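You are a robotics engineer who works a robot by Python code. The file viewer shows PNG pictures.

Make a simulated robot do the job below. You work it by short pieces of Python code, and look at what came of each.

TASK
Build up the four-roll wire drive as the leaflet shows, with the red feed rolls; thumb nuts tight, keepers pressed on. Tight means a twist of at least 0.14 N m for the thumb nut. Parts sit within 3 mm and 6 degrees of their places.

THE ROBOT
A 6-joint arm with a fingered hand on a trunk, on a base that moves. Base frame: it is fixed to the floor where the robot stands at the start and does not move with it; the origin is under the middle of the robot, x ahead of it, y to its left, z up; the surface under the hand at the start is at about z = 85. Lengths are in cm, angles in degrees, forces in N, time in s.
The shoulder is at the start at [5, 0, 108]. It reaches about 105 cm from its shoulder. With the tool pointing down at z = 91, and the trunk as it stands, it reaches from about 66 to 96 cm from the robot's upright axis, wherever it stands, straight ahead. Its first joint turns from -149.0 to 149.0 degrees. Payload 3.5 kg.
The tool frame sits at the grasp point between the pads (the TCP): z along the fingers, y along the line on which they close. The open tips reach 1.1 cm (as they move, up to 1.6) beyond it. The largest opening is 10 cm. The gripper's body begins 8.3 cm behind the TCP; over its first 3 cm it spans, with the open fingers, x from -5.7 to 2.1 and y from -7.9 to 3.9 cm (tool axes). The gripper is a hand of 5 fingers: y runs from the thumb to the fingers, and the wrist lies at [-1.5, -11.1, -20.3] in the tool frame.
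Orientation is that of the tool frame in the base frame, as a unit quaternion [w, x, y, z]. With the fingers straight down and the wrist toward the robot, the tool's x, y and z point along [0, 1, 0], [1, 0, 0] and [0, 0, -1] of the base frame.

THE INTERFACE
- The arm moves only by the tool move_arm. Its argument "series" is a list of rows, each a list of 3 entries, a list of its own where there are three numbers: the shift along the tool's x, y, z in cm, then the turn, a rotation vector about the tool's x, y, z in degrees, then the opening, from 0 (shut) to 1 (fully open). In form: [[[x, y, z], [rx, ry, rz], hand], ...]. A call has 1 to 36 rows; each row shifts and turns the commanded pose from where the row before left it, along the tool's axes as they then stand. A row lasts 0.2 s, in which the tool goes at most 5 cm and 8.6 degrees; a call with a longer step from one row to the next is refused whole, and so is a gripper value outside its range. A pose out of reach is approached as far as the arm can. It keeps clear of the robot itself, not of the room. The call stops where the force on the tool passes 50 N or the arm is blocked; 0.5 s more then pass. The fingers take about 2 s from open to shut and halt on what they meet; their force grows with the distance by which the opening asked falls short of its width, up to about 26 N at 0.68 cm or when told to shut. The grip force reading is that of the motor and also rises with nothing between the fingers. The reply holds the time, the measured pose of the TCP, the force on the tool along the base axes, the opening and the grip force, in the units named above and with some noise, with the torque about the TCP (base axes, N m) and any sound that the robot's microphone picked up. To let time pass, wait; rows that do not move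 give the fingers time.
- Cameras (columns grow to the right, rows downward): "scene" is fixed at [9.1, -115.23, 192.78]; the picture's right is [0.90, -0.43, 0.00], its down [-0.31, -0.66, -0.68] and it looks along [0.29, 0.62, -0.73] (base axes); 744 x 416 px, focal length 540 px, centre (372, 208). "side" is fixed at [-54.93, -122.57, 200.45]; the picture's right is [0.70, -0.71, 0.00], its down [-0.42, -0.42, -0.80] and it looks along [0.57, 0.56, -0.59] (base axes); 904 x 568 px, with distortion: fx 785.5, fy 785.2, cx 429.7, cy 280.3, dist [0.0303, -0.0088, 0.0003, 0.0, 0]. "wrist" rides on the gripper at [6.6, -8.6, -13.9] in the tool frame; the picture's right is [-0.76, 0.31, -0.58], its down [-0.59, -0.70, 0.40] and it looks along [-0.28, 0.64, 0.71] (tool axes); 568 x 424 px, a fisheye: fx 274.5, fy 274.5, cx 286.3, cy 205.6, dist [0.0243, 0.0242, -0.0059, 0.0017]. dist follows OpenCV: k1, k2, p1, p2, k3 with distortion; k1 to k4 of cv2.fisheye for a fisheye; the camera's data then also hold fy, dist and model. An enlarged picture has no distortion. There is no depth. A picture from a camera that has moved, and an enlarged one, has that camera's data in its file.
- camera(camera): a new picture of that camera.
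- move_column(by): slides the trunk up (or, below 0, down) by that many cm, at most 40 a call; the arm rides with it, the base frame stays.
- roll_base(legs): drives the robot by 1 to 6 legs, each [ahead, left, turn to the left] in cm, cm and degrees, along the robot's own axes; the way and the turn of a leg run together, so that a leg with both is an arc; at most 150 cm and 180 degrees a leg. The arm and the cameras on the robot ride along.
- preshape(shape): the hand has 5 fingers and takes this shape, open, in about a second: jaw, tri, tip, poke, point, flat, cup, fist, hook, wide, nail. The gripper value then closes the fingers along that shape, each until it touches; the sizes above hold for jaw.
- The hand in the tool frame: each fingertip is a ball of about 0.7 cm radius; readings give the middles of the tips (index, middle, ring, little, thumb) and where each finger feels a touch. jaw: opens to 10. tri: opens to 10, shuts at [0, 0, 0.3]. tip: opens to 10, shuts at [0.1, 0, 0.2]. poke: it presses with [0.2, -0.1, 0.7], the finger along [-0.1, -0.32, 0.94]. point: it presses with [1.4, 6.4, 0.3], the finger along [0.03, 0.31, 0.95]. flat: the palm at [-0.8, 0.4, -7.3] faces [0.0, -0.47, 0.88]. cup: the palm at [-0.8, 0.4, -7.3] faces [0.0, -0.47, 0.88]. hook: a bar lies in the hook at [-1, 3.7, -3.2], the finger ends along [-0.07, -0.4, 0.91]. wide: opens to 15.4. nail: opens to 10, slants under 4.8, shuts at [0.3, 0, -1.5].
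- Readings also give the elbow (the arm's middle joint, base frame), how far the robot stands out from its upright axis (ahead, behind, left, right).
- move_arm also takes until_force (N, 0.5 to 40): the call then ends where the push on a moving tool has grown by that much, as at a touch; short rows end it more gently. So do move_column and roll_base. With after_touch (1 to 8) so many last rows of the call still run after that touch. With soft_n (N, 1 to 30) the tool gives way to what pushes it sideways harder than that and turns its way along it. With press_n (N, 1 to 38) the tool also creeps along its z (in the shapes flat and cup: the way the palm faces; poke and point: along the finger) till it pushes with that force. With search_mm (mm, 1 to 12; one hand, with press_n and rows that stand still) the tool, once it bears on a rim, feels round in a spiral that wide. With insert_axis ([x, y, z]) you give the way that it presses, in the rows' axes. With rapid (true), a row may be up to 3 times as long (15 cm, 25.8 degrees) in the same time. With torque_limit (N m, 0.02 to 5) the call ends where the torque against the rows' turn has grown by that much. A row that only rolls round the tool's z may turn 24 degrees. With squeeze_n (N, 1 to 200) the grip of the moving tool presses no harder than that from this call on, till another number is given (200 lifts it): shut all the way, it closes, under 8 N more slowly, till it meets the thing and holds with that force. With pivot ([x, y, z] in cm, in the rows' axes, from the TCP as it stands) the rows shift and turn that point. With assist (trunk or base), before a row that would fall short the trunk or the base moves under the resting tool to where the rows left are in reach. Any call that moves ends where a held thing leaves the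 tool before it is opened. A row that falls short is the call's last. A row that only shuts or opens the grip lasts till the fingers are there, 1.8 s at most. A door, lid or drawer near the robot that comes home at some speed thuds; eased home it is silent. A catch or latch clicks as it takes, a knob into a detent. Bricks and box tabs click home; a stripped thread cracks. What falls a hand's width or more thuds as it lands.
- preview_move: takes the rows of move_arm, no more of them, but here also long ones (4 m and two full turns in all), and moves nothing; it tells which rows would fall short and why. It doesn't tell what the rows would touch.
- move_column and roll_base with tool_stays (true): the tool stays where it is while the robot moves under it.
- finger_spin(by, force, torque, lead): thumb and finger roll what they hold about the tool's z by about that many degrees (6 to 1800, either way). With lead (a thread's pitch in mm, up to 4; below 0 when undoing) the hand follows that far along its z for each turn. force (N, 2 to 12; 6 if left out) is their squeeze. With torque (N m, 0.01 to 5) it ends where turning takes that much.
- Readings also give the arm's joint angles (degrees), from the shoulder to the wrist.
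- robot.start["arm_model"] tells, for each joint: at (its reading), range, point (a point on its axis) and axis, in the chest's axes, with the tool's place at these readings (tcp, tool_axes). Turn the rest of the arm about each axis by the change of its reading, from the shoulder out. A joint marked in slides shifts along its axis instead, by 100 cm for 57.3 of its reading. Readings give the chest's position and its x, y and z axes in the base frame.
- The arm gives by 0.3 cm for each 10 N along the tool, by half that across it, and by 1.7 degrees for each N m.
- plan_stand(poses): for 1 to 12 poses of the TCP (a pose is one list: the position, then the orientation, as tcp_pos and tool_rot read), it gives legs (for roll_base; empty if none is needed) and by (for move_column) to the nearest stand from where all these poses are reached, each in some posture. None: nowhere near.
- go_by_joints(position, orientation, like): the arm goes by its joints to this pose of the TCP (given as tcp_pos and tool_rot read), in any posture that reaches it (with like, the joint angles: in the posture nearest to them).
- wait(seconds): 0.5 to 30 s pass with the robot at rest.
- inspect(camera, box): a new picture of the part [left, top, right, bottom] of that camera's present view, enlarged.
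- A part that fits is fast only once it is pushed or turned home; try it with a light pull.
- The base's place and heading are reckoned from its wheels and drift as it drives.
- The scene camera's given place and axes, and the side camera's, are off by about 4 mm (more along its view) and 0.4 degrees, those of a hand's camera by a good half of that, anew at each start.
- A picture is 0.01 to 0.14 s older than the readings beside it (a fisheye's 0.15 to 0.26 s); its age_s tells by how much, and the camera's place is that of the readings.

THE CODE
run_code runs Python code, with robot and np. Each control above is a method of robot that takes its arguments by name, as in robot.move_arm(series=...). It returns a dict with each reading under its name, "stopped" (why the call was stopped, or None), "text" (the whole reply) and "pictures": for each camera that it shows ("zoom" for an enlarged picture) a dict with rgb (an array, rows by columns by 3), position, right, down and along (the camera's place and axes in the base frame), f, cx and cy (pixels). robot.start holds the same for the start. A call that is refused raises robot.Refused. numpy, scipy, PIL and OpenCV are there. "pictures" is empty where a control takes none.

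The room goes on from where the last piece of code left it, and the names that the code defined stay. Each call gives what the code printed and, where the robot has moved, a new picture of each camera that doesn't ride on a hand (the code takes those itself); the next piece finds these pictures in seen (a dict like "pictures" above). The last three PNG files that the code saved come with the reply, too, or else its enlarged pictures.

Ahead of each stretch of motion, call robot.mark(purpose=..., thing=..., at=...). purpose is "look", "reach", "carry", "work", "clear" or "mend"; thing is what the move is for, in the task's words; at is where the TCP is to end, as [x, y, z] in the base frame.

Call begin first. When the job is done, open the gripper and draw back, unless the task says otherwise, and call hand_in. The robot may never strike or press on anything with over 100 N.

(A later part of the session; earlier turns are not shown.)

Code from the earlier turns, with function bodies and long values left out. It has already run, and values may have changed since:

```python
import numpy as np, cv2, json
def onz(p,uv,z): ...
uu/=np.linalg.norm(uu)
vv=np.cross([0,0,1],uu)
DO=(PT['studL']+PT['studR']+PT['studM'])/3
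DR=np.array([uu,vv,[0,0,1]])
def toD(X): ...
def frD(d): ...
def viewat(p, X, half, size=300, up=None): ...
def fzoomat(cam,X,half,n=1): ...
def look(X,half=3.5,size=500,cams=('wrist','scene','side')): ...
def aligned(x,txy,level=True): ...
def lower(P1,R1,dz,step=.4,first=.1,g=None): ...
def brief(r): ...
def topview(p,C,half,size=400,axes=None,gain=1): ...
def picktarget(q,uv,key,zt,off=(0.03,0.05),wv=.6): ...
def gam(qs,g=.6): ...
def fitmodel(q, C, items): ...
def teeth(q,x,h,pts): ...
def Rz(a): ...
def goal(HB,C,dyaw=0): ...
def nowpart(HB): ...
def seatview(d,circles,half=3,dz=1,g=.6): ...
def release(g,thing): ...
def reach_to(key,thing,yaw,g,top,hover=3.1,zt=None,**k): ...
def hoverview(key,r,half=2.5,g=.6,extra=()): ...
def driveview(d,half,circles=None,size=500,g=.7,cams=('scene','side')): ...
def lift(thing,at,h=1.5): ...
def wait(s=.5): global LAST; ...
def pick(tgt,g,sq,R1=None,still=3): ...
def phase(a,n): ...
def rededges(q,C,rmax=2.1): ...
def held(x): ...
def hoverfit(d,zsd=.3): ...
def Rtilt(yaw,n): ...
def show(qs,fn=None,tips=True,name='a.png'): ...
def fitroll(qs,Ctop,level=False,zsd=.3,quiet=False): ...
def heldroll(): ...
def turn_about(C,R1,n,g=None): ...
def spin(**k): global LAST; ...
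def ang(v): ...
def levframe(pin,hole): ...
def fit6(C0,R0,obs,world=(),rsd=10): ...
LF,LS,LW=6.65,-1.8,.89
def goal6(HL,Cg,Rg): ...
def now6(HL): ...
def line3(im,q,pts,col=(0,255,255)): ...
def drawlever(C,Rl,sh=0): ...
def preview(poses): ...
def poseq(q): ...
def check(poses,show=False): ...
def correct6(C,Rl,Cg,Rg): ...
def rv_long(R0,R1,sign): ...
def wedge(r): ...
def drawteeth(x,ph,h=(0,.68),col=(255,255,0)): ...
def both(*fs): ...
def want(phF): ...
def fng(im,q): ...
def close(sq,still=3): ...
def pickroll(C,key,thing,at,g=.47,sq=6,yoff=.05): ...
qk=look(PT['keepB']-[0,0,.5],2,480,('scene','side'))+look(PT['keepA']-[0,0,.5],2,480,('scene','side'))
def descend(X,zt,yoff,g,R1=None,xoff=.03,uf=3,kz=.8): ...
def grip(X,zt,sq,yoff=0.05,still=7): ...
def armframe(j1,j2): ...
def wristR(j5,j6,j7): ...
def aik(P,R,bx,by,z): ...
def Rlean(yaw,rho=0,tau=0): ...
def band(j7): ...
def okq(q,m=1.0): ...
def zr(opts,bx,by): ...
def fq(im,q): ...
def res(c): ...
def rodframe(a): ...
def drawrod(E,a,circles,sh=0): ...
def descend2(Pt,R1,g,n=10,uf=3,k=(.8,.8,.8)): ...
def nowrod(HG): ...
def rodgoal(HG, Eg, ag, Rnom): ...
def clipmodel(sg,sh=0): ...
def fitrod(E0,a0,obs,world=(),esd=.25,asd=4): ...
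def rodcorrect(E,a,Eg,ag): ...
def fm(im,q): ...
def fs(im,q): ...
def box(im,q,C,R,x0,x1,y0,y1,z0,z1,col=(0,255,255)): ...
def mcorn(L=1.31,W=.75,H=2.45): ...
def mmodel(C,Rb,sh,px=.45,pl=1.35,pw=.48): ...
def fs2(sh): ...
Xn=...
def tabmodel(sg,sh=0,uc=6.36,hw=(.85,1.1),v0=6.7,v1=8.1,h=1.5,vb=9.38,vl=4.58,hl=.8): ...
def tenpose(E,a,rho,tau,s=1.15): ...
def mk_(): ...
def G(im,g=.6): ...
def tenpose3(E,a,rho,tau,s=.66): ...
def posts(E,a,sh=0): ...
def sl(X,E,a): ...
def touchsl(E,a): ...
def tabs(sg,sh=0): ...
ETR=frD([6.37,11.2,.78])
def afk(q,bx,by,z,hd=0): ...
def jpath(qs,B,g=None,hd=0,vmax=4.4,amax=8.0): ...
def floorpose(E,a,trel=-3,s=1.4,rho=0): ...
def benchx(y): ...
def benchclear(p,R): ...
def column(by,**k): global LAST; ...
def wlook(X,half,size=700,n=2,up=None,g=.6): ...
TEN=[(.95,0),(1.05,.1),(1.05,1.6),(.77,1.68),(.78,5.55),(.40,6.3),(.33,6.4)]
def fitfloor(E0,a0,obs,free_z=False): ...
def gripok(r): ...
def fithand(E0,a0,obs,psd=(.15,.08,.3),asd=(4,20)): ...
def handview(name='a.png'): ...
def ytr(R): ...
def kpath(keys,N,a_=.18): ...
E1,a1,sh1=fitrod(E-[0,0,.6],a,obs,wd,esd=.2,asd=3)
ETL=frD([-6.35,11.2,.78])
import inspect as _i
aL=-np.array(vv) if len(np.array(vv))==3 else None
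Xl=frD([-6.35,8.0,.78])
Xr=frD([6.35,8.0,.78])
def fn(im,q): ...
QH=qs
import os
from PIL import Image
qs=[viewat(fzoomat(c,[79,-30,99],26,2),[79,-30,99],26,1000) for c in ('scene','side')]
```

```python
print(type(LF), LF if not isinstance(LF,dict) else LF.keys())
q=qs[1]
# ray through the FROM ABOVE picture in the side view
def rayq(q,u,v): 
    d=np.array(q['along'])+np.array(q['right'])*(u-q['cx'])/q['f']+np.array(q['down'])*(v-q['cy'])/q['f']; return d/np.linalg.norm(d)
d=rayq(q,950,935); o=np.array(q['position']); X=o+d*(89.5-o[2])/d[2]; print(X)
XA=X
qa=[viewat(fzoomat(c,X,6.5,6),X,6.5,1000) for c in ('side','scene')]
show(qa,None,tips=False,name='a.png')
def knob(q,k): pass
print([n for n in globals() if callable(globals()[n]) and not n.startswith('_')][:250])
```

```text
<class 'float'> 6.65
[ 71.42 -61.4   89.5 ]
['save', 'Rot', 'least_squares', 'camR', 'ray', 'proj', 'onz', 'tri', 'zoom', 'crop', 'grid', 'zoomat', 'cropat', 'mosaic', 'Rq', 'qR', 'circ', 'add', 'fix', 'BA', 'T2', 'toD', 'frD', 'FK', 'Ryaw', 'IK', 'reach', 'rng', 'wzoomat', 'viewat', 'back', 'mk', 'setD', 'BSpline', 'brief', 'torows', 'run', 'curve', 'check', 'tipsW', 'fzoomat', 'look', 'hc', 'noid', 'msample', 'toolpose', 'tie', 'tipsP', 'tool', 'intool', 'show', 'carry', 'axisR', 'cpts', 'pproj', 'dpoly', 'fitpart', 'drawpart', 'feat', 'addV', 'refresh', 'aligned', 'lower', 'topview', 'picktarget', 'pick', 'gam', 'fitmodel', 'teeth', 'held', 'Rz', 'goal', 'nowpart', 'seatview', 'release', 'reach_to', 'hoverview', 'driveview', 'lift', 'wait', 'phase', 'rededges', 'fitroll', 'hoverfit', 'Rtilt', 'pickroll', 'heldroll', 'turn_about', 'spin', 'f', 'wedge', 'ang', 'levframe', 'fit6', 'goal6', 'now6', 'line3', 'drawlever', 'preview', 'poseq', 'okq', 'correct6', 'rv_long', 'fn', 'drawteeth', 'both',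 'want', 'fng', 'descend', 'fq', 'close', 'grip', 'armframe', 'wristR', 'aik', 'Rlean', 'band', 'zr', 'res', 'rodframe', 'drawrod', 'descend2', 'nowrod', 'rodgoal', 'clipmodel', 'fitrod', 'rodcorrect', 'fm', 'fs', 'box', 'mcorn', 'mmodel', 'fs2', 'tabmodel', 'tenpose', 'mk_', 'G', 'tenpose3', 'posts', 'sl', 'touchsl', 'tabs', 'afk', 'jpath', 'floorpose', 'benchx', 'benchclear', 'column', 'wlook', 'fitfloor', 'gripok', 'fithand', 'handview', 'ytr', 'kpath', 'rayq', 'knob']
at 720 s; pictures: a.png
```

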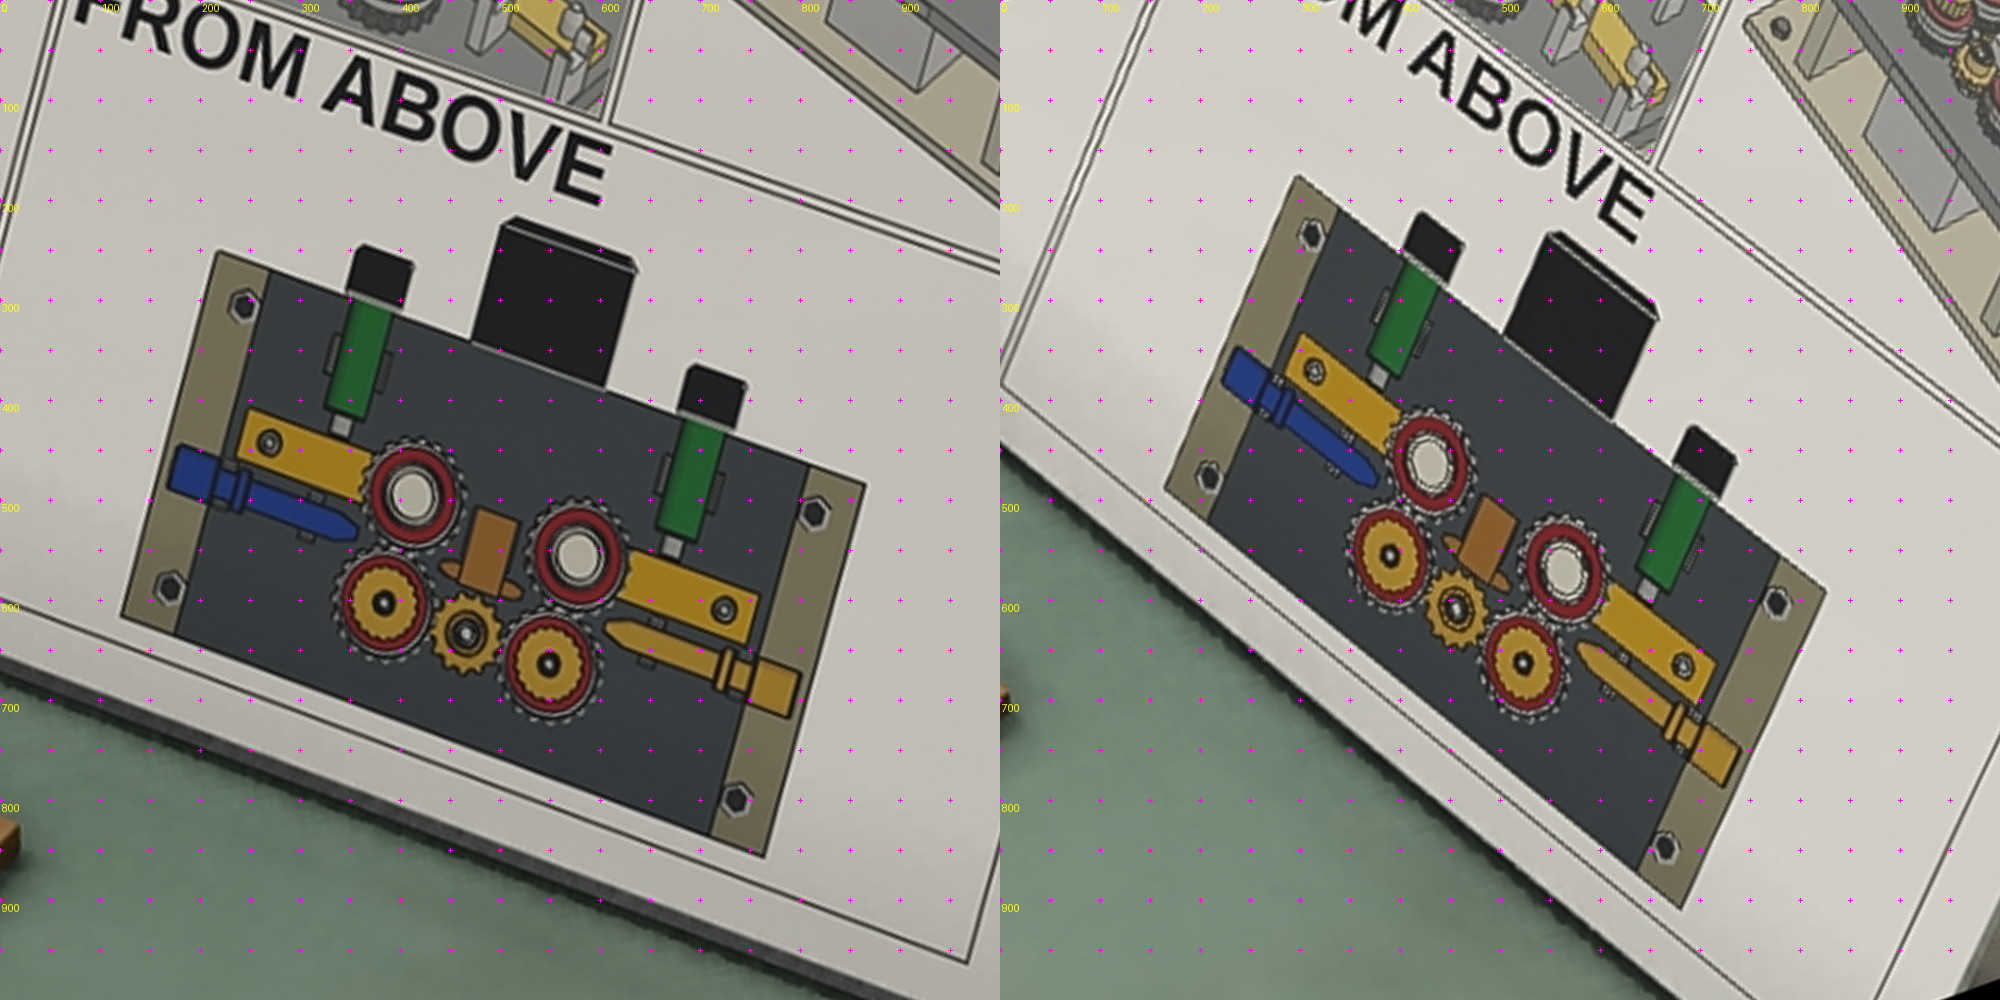

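```python
import cv2
# plate corners from the real pictures (right back corner, left back corner)
print('back-left', toD(onz(QH[0],237,153,DO[2])) if True else None)
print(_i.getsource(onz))
for k in ['POST','posts','PIN','DRV','DP','SP','D']:
    if k in globals() and not callable(globals()[k]): print(k,globals()[k])
# left unit: silhouette points
obs=[(QH[1],1.05,.1,np.array([[585,226],[604,262],[616,300],[620,340],[612,365]])-0),]
for q,pts in ((QH[1],[(565,212)]),): pass
Xk=frD([-6.35,10.3,.78]); Xn=frD([-6.35,5.2,.78])
qk=look(Xk,1.8,700); qn=look(Xn,1.8,700,cams=('wrist',))+look(frD([6.35,5.2,.78]),1.8,700,cams=('wrist','scene'))
EL2=frD([-6.35,11.33,.78])
def fn(im,q): drawrod(EL2,aL,TEN,sh1)(im,q); drawrod(ETR,aL,TEN,sh1)(im,q)
show(qk+qn,fn,tips=False,name='a.png')
```

```text
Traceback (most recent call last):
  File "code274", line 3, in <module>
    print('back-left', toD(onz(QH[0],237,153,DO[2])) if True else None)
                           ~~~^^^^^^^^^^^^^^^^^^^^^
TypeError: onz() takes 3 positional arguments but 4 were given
at 720 s; pictures: none, as the robot has not moved
```

```python
print('back-left', toD(onz(QH[0],(237,153),DO[2])), toD(onz(QH[1],(348,183),DO[2])), toD(onz(QH[2],(235,231),DO[2])))
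print('back-right', toD(onz(QH[4],(565,572),DO[2])), toD(onz(QH[5],(643,490),DO[2])))
Xk=frD([-6.35,10.3,.78]); Xn=frD([-6.35,5.2,.78])
qk=look(Xk,1.8,700); qn=look(Xn,1.8,700,cams=('wrist',))+look(frD([6.35,5.2,.78]),1.8,700,cams=('wrist','scene'))
EL2=frD([-6.35,11.33,.78])
def fn(im,q): drawrod(EL2,aL,TEN,sh1)(im,q); drawrod(ETR,aL,TEN,sh1)(im,q)
show(qk+qn,fn,tips=False,name='a.png')
```

```text
back-left [-10.3    9.45   0.  ] [-10.32   9.34   0.  ] [-10.29   9.35   0.  ]
back-right [10.34  9.37  0.  ] [10.35  9.38  0.  ]
at 720 s; pictures: none, as the robot has not moved
```

View /workdir/runs/start0/a.png

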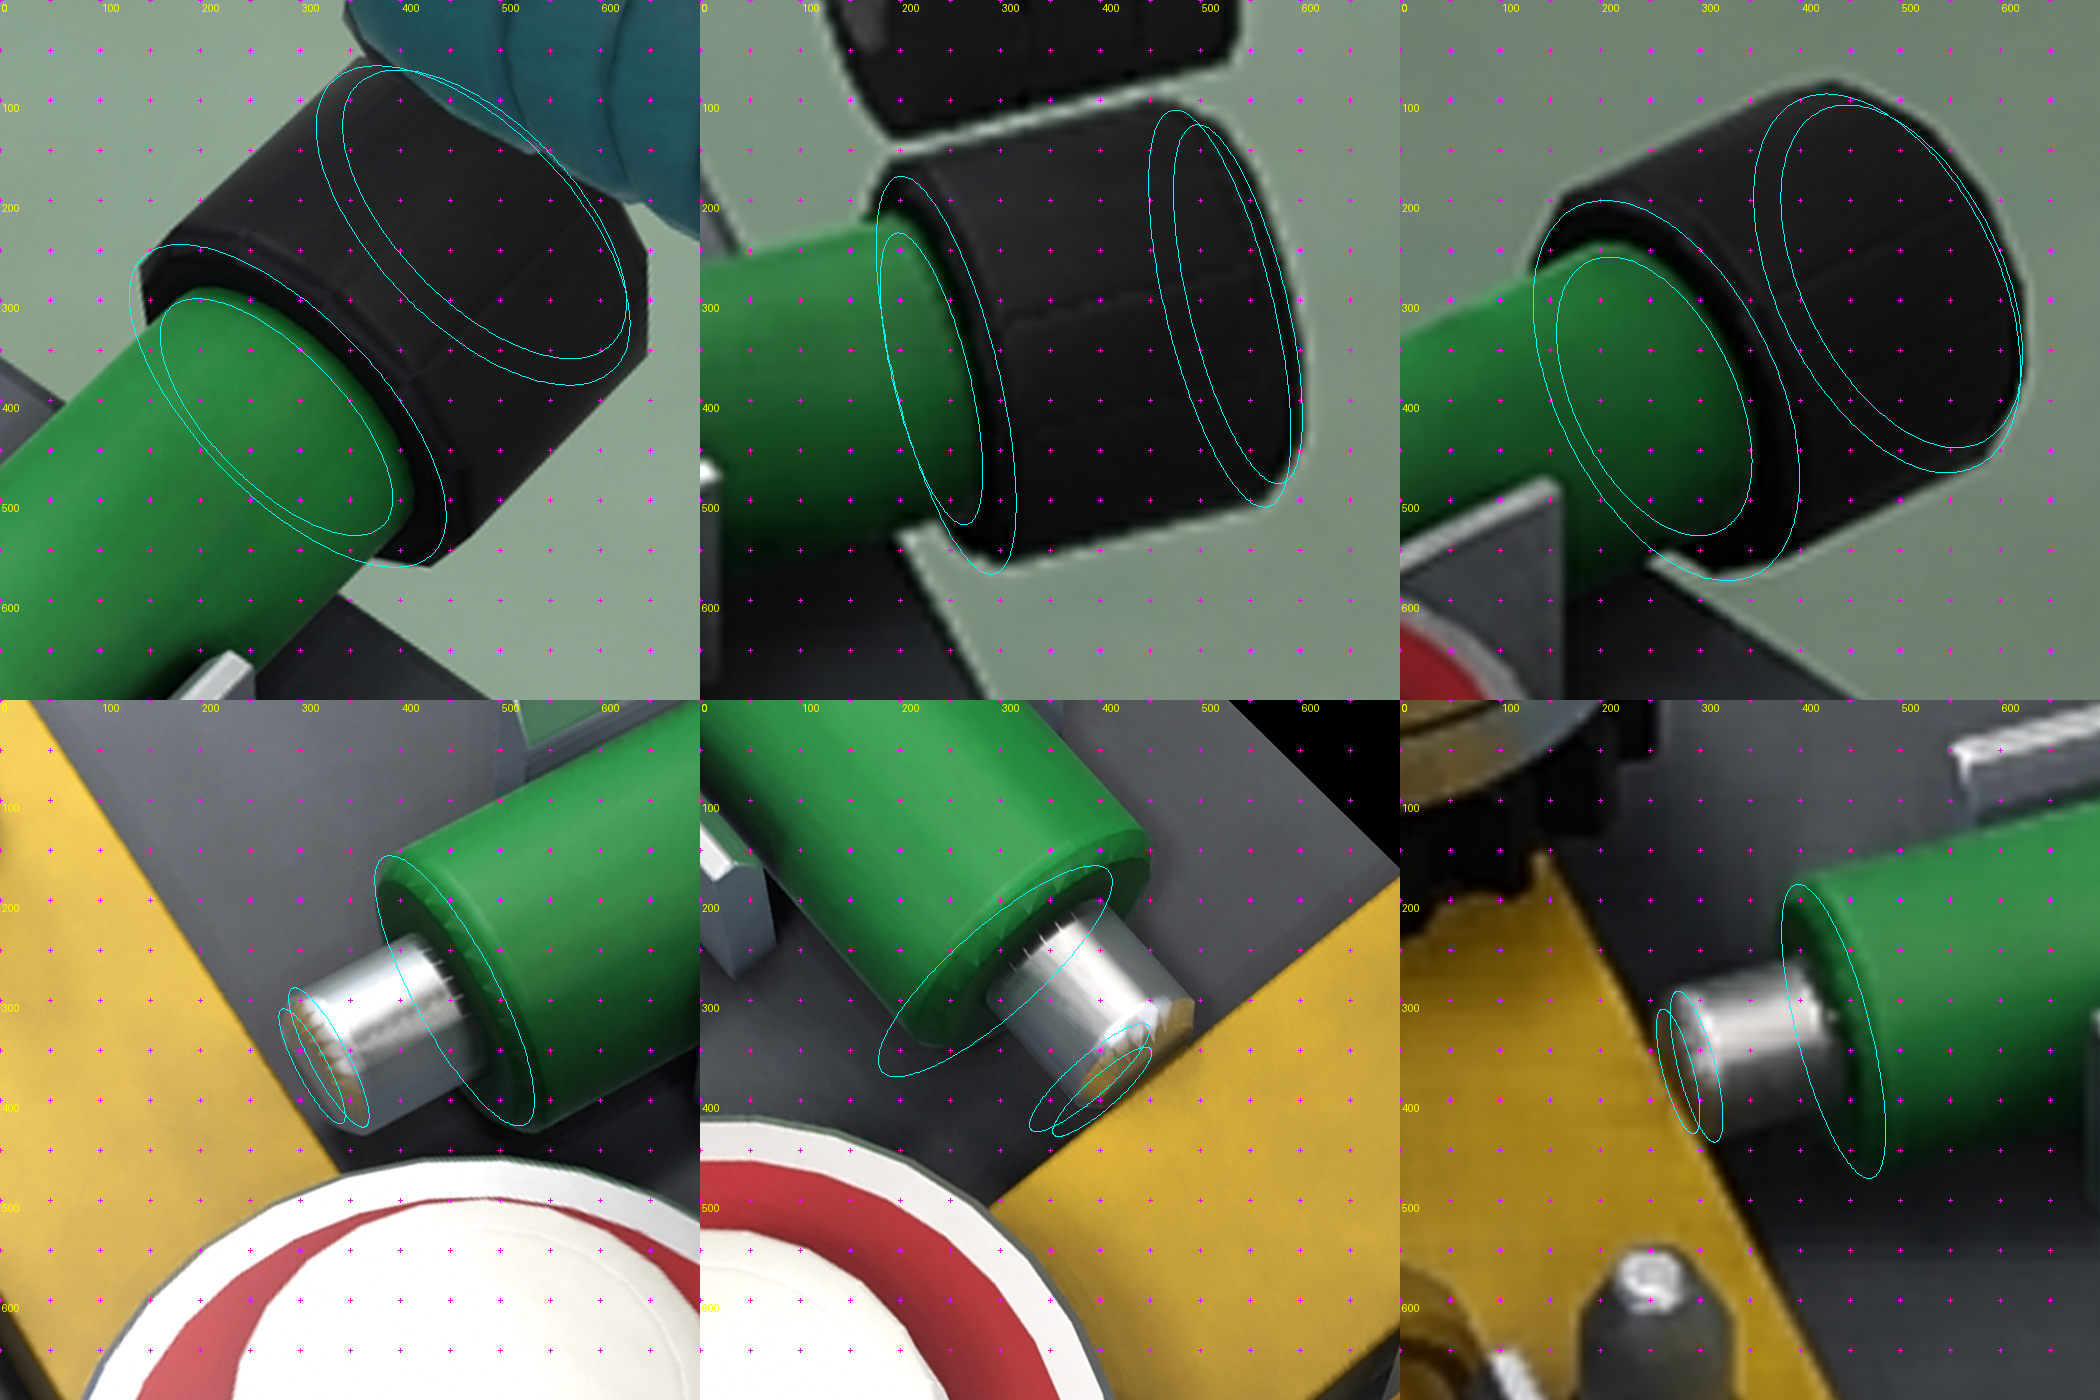

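```python
qf=look(frD([0,1,0]),14,1000,cams=('scene','side'))
show(qf,None,tips=False,name='b.png')
qz=viewat(fzoomat('side',XA+np.array([-.5,0,-.6]),4.8,10),XA+np.array([-.5,0,-.6]),4.8,1500)
show([qz],None,tips=False,name='a.png')
```

```text
at 720 s; pictures: b.png, a.png
```

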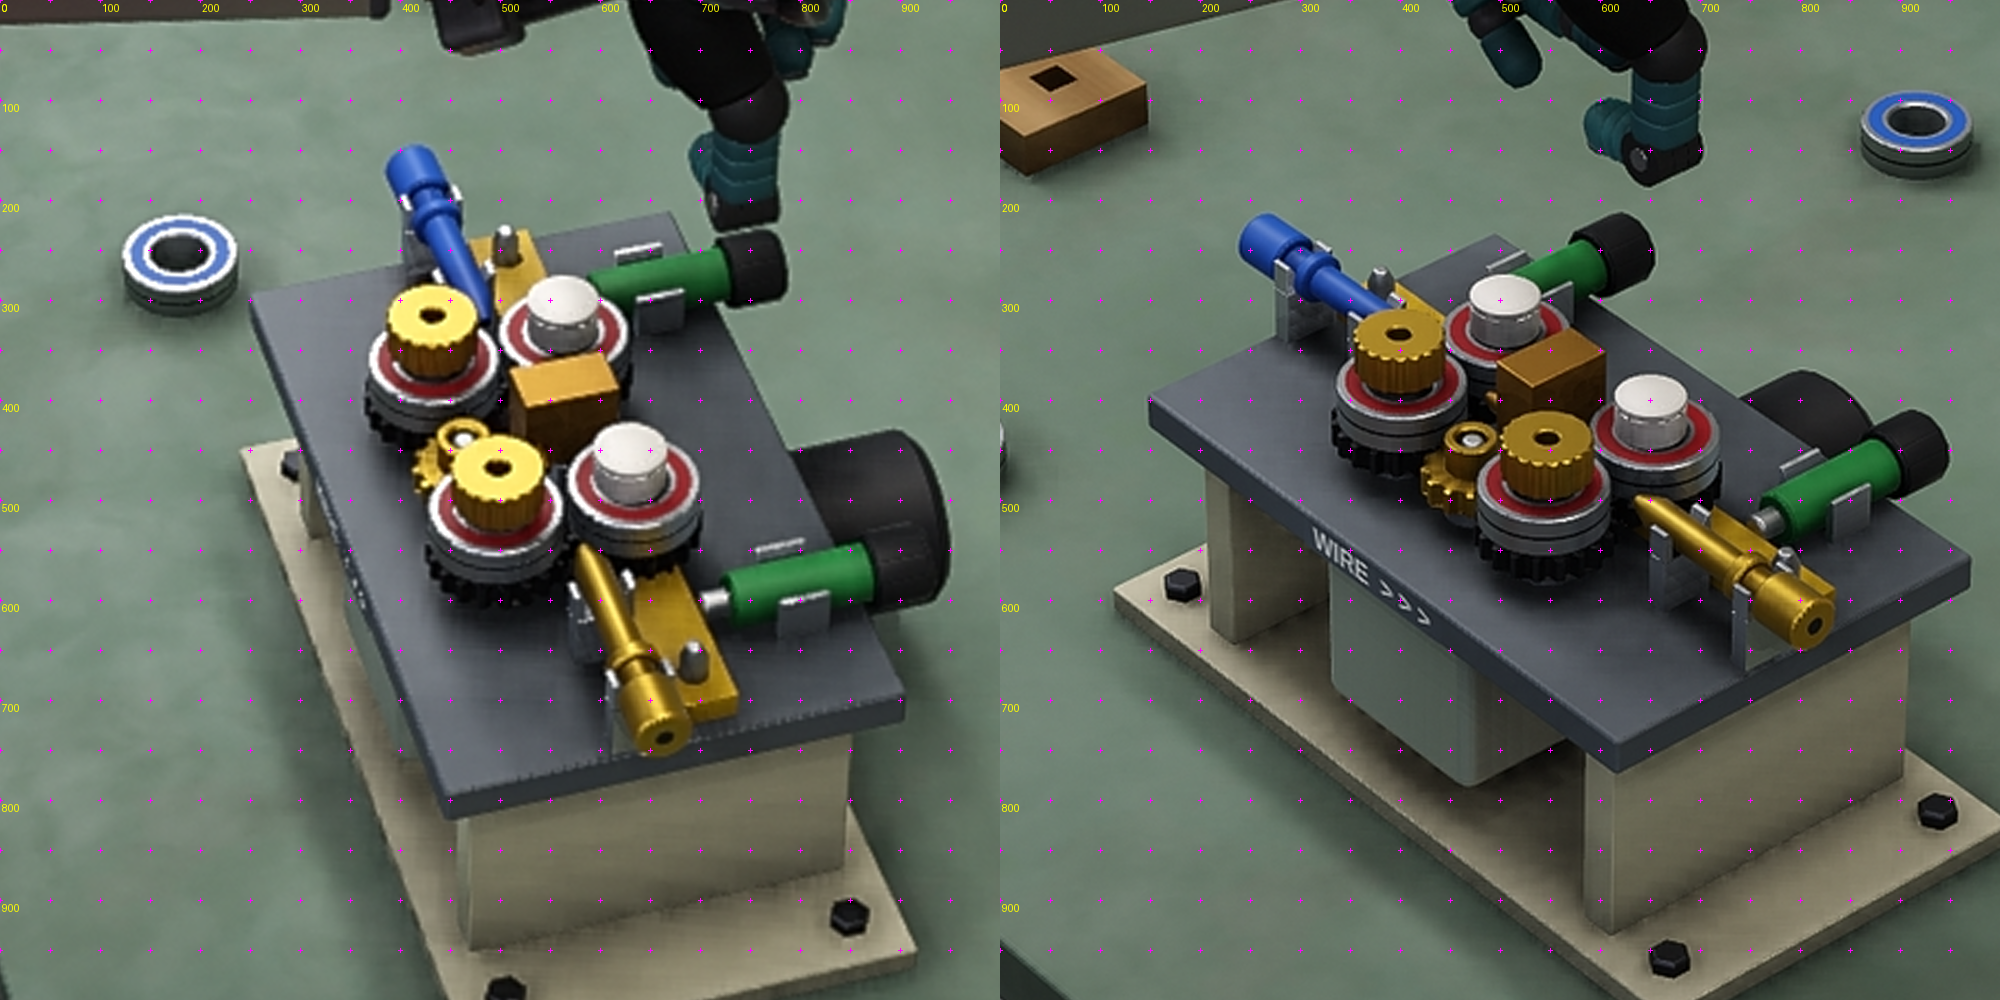

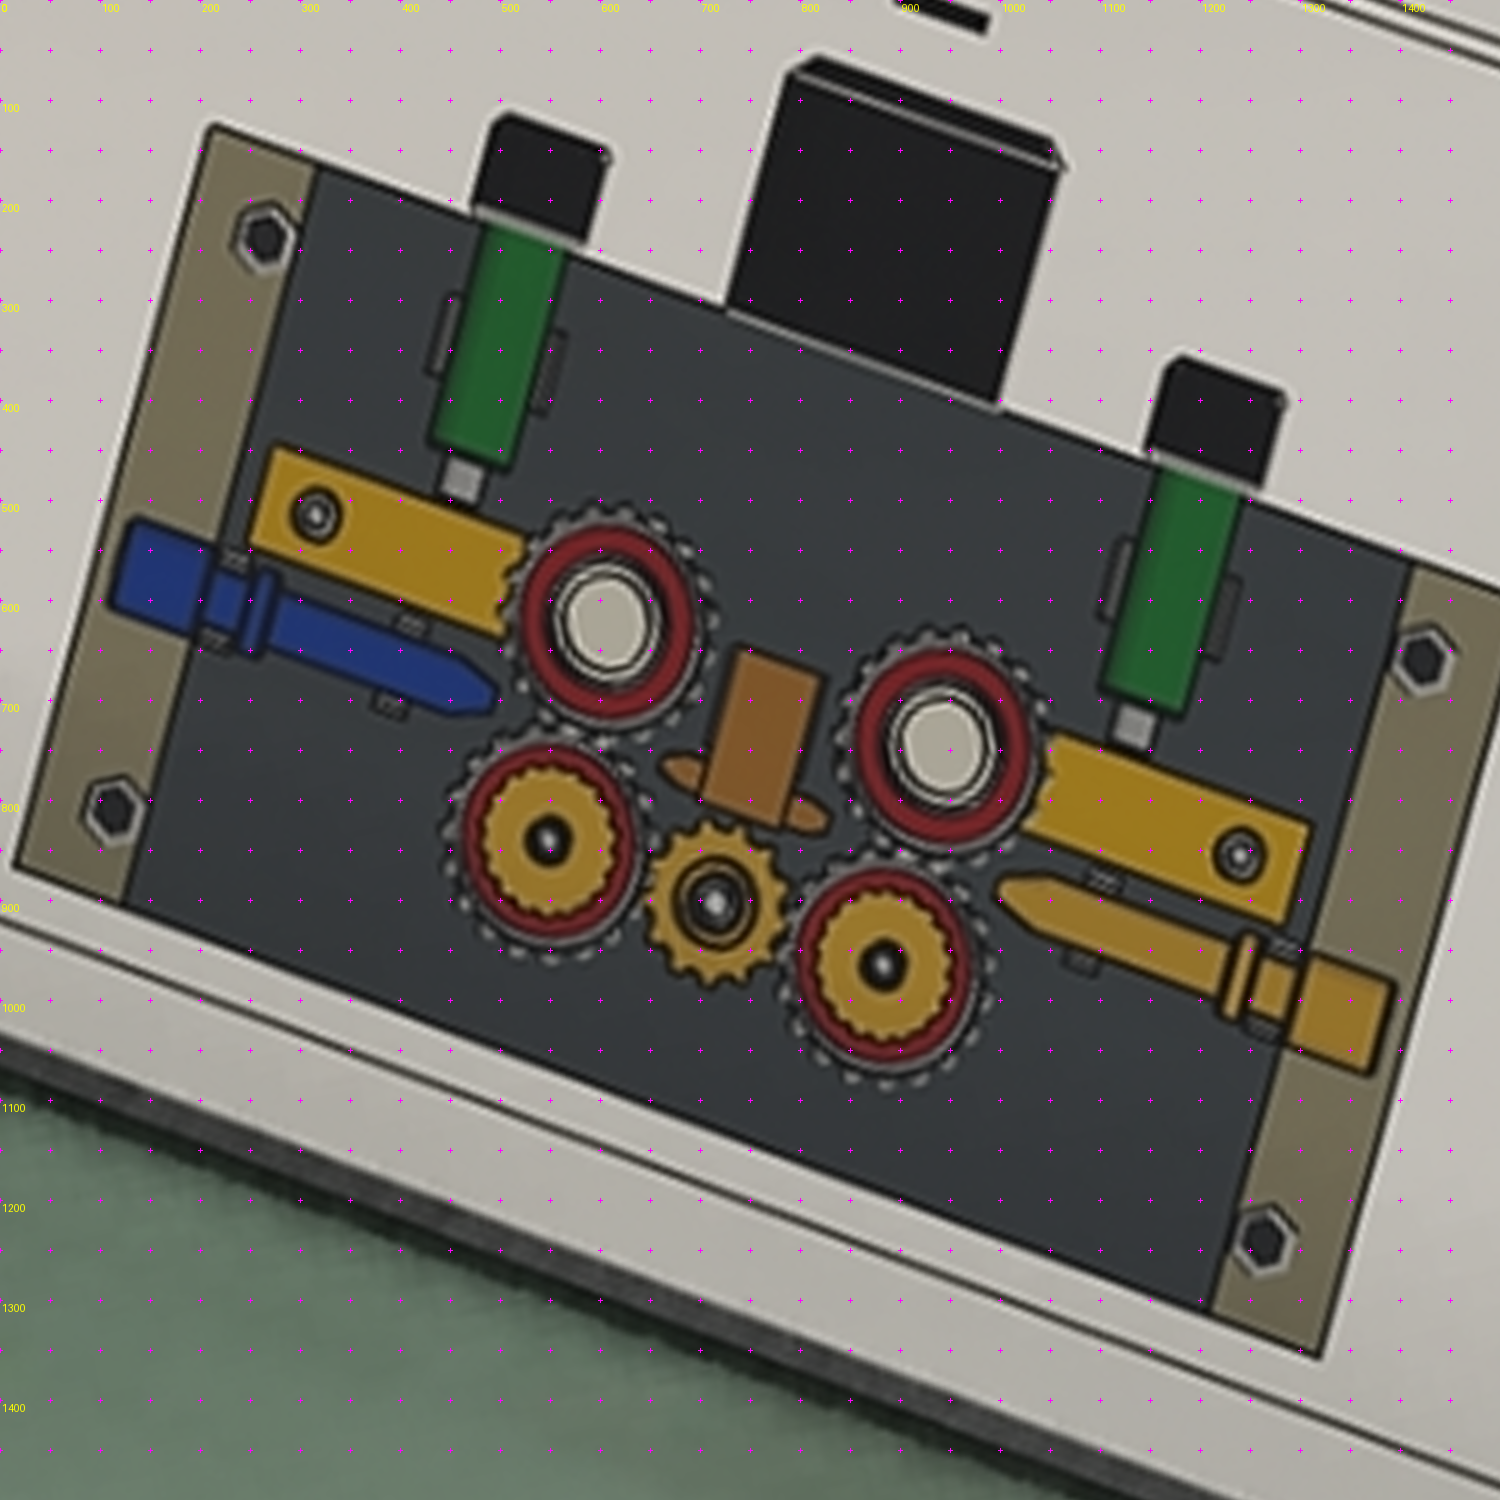

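View /workdir/runs/start0/a.png

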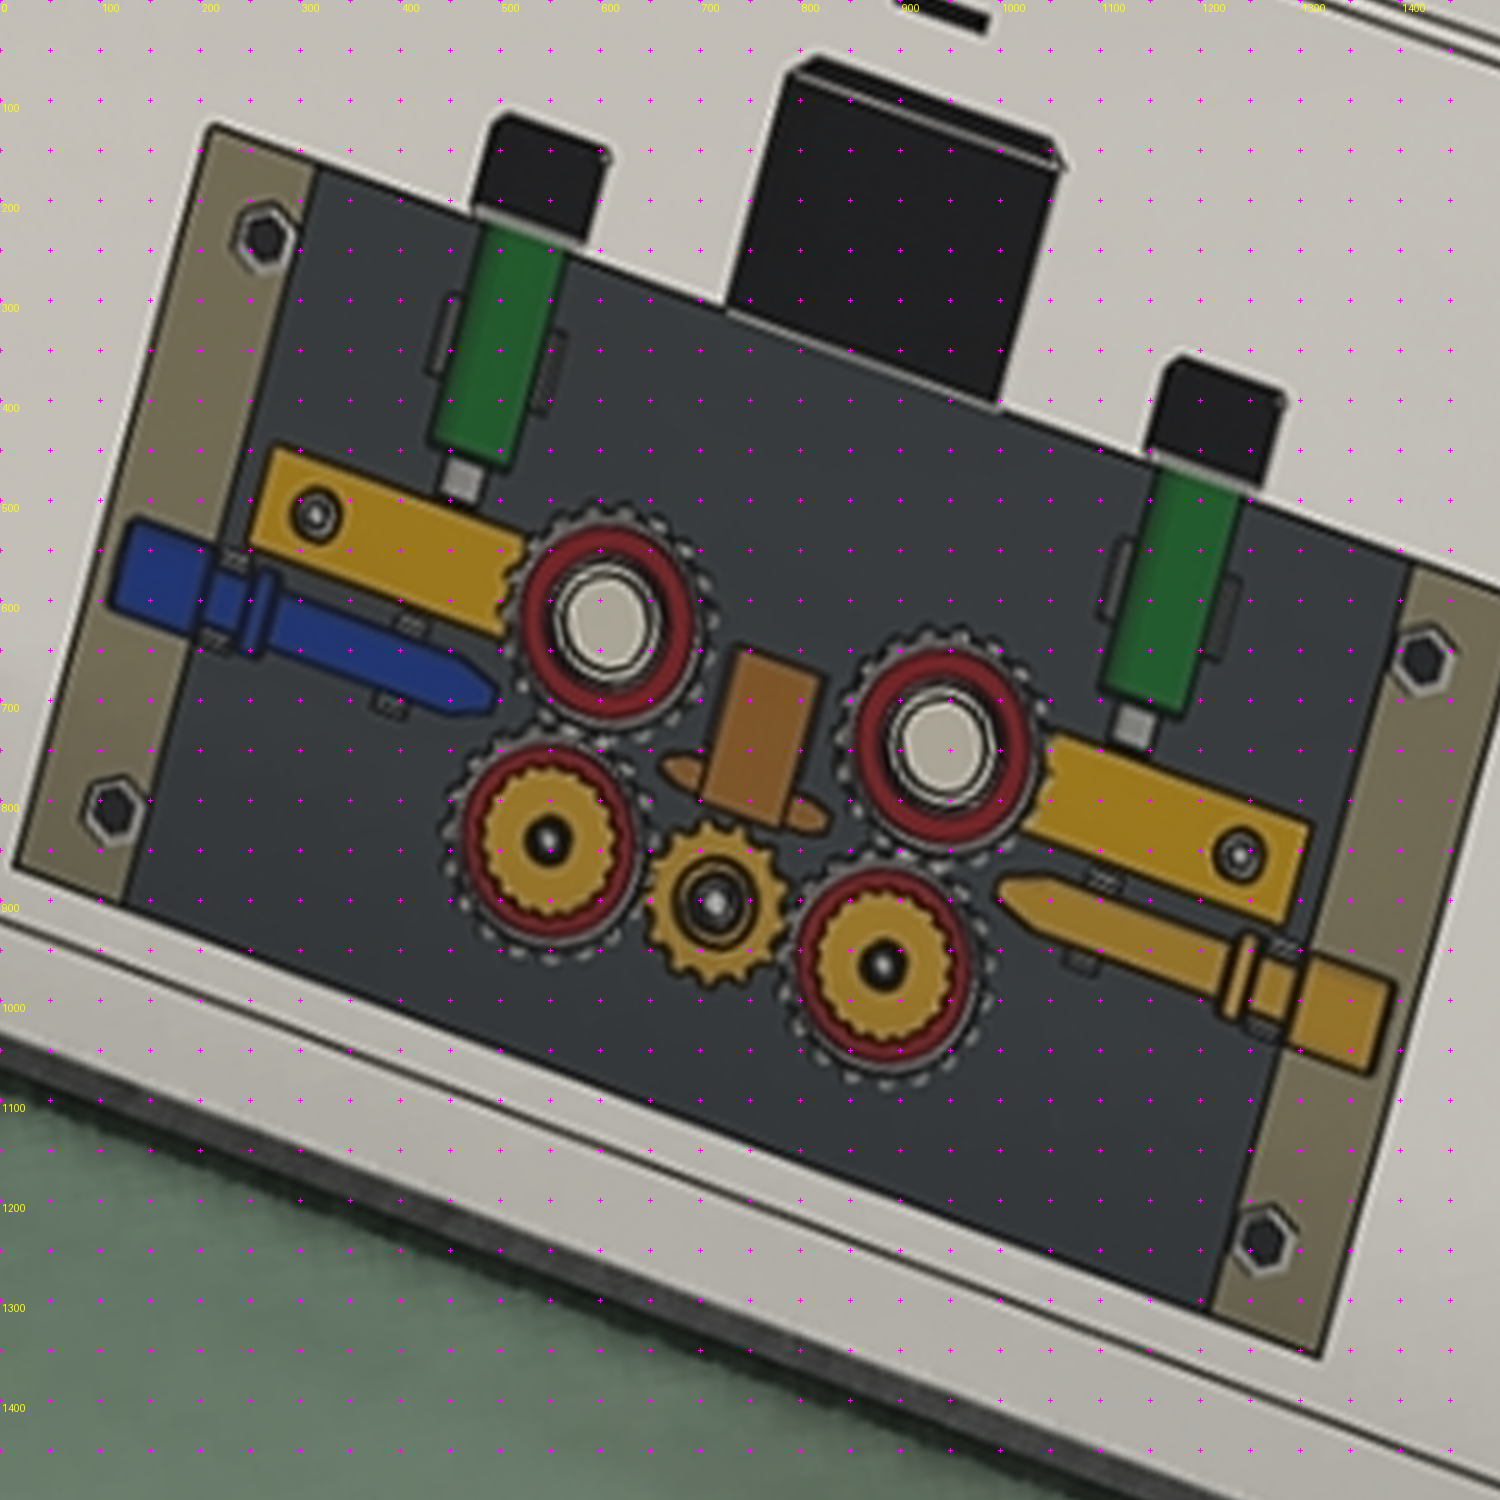

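```python
fl=[toD(onz(qf[0],(250,301),DO[2])),toD(onz(qf[0],(443,795),DO[2])),toD(onz(qf[1],(148,397),DO[2])),toD(onz(qf[1],(617,742),DO[2]))]
print(np.array(fl))
vf=np.mean([f_[1] for f_ in fl]); print(vf)
src=np.float32([[317,166],[1412,563],[1211,1310],[123,902]])
dst=np.float32([[-10.32,9.36],[10.32,9.36],[10.32,vf],[-10.32,vf]])
Hm=cv2.getPerspectiveTransform(src,dst)
def hm(p): return cv2.perspectiveTransform(np.float32([p]),Hm)[0]
print(hm([[548,839],[716,902],[883,964],[607,622],[943,745],[316,514],[1240,855]]))
S=70; A=np.array([[S,0,13*S],[0,-S,13*S],[0,0,1]])
W=cv2.warpPerspective(qz['rgb'],A@Hm,(26*S,19*S),flags=cv2.INTER_CUBIC)
im=Image.fromarray(W); from PIL import ImageDraw
d=ImageDraw.Draw(im)
for v_ in (4.76,9.36,11.0,11.2,11.34):
    for u0 in (-8.6,7.6): d.line([(u0+13)*S,(13-v_)*S,(u0+14)*S,(13-v_)*S],fill=(0,255,255))
im.save('a.png')
import scipy.ndimage as ndi
for u0 in (-6.35,6.35):
    prof=W[:,int((u0+13)*S)-12:int((u0+13)*S)+12].astype(float).mean(1)
    print(u0)
    for lo,hi in ((11.5,10.9),(9.8,9.1),(5.9,4.4)):
        print([(round(13-(r+.5)/S,2),int(prof[r].mean())) for r in range(int((13-lo)*S),int((13-hi)*S),3)])
prof=W[:,int((-4+13)*S)-12:int((-4+13)*S)+12].astype(float).mean(1)
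print([(round(13-(r+.5)/S,2),int(prof[r].mean())) for r in range(int((13-9.7)*S),int((13-9.0)*S),3)])
```

```text
[[-10.08  -3.62  -0.  ]
 [ 10.31  -3.63  -0.  ]
 [-10.25  -3.6    0.  ]
 [ 10.35  -3.52   0.  ]]
-3.5909643838831364
[[-3.2  -0.04]
 [-0.01 -0.05]
 [ 3.15 -0.05]
 [-3.17  3.77]
 [ 3.17  3.78]
 [-8.73  3.78]
 [ 8.74  3.77]]
-6.35
[(11.49, 200), (11.45, 208), (11.41, 193), (11.36, 147), (11.32, 86), (11.28, 37), (11.24, 17), (11.19, 20), (11.15, 29), (11.11, 34), (11.06, 34), (11.02, 33), (10.98, 33), (10.94, 32)]
[(9.81, 21), (9.76, 29), (9.72, 51), (9.68, 83), (9.64, 113), (9.59, 129), (9.55, 127), (9.51, 110), (9.46, 85), (9.42, 62), (9.38, 51), (9.34, 51), (9.29, 54), (9.25, 56), (9.21, 56), (9.16, 56), (9.12, 56)]
[(5.89, 57), (5.85, 60), (5.81, 62), (5.76, 60), (5.72, 51), (5.68, 37), (5.64, 22), (5.59, 15), (5.55, 25), (5.51, 54), (5.46, 93), (5.42, 125), (5.38, 136), (5.34, 134), (5.29, 127), (5.25, 124), (5.21, 124), (5.16, 125), (5.12, 125), (5.08, 126), (5.04, 131), (4.99, 138), (4.95, 136), (4.91, 107), (4.86, 62), (4.82, 27), (4.78, 12), (4.74, 12), (4.69, 20), (4.65, 43), (4.61, 78), (4.56, 107), (4.52, 117), (4.48, 112), (4.44, 104)]
6.35
[(11.49, 200), (11.45, 208), (11.41, 194), (11.36, 151), (11.32, 90), (11.28, 40), (11.24, 18), (11.19, 20), (11.15, 29), (11.11, 34), (11.06, 34), (11.02, 33), (10.98, 33), (10.94, 33)]
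[(9.81, 23), (9.76, 25), (9.72, 45), (9.68, 80), (9.64, 113), (9.59, 129), (9.55, 128), (9.51, 114), (9.46, 91), (9.42, 67), (9.38, 53), (9.34, 51), (9.29, 54), (9.25, 57), (9.21, 57), (9.16, 56), (9.12, 56)]
[(5.89, 57), (5.85, 60), (5.81, 63), (5.76, 62), (5.72, 54), (5.68, 41), (5.64, 25), (5.59, 17), (5.55, 23), (5.51, 48), (5.46, 85), (5.42, 118), (5.38, 135), (5.34, 136), (5.29, 130), (5.25, 125), (5.21, 125), (5.16, 125), (5.12, 124), (5.08, 126), (5.04, 132), (4.99, 139), (4.95, 133), (4.91, 105), (4.86, 66), (4.82, 32), (4.78, 14), (4.74, 10), (4.69, 18), (4.65, 42), (4.61, 79), (4.56, 111), (4.52, 120), (4.48, 112), (4.44, 103)]
[(9.69, 187), (9.65, 192), (9.61, 203), (9.56, 209), (9.52, 191), (9.48, 141), (9.44, 78), (9.39, 36), (9.35, 28), (9.31, 44), (9.26, 60), (9.22, 64), (9.18, 60), (9.14, 58), (9.09, 58), (9.05, 58), (9.01, 58)]
at 720 s; pictures: a.png
```

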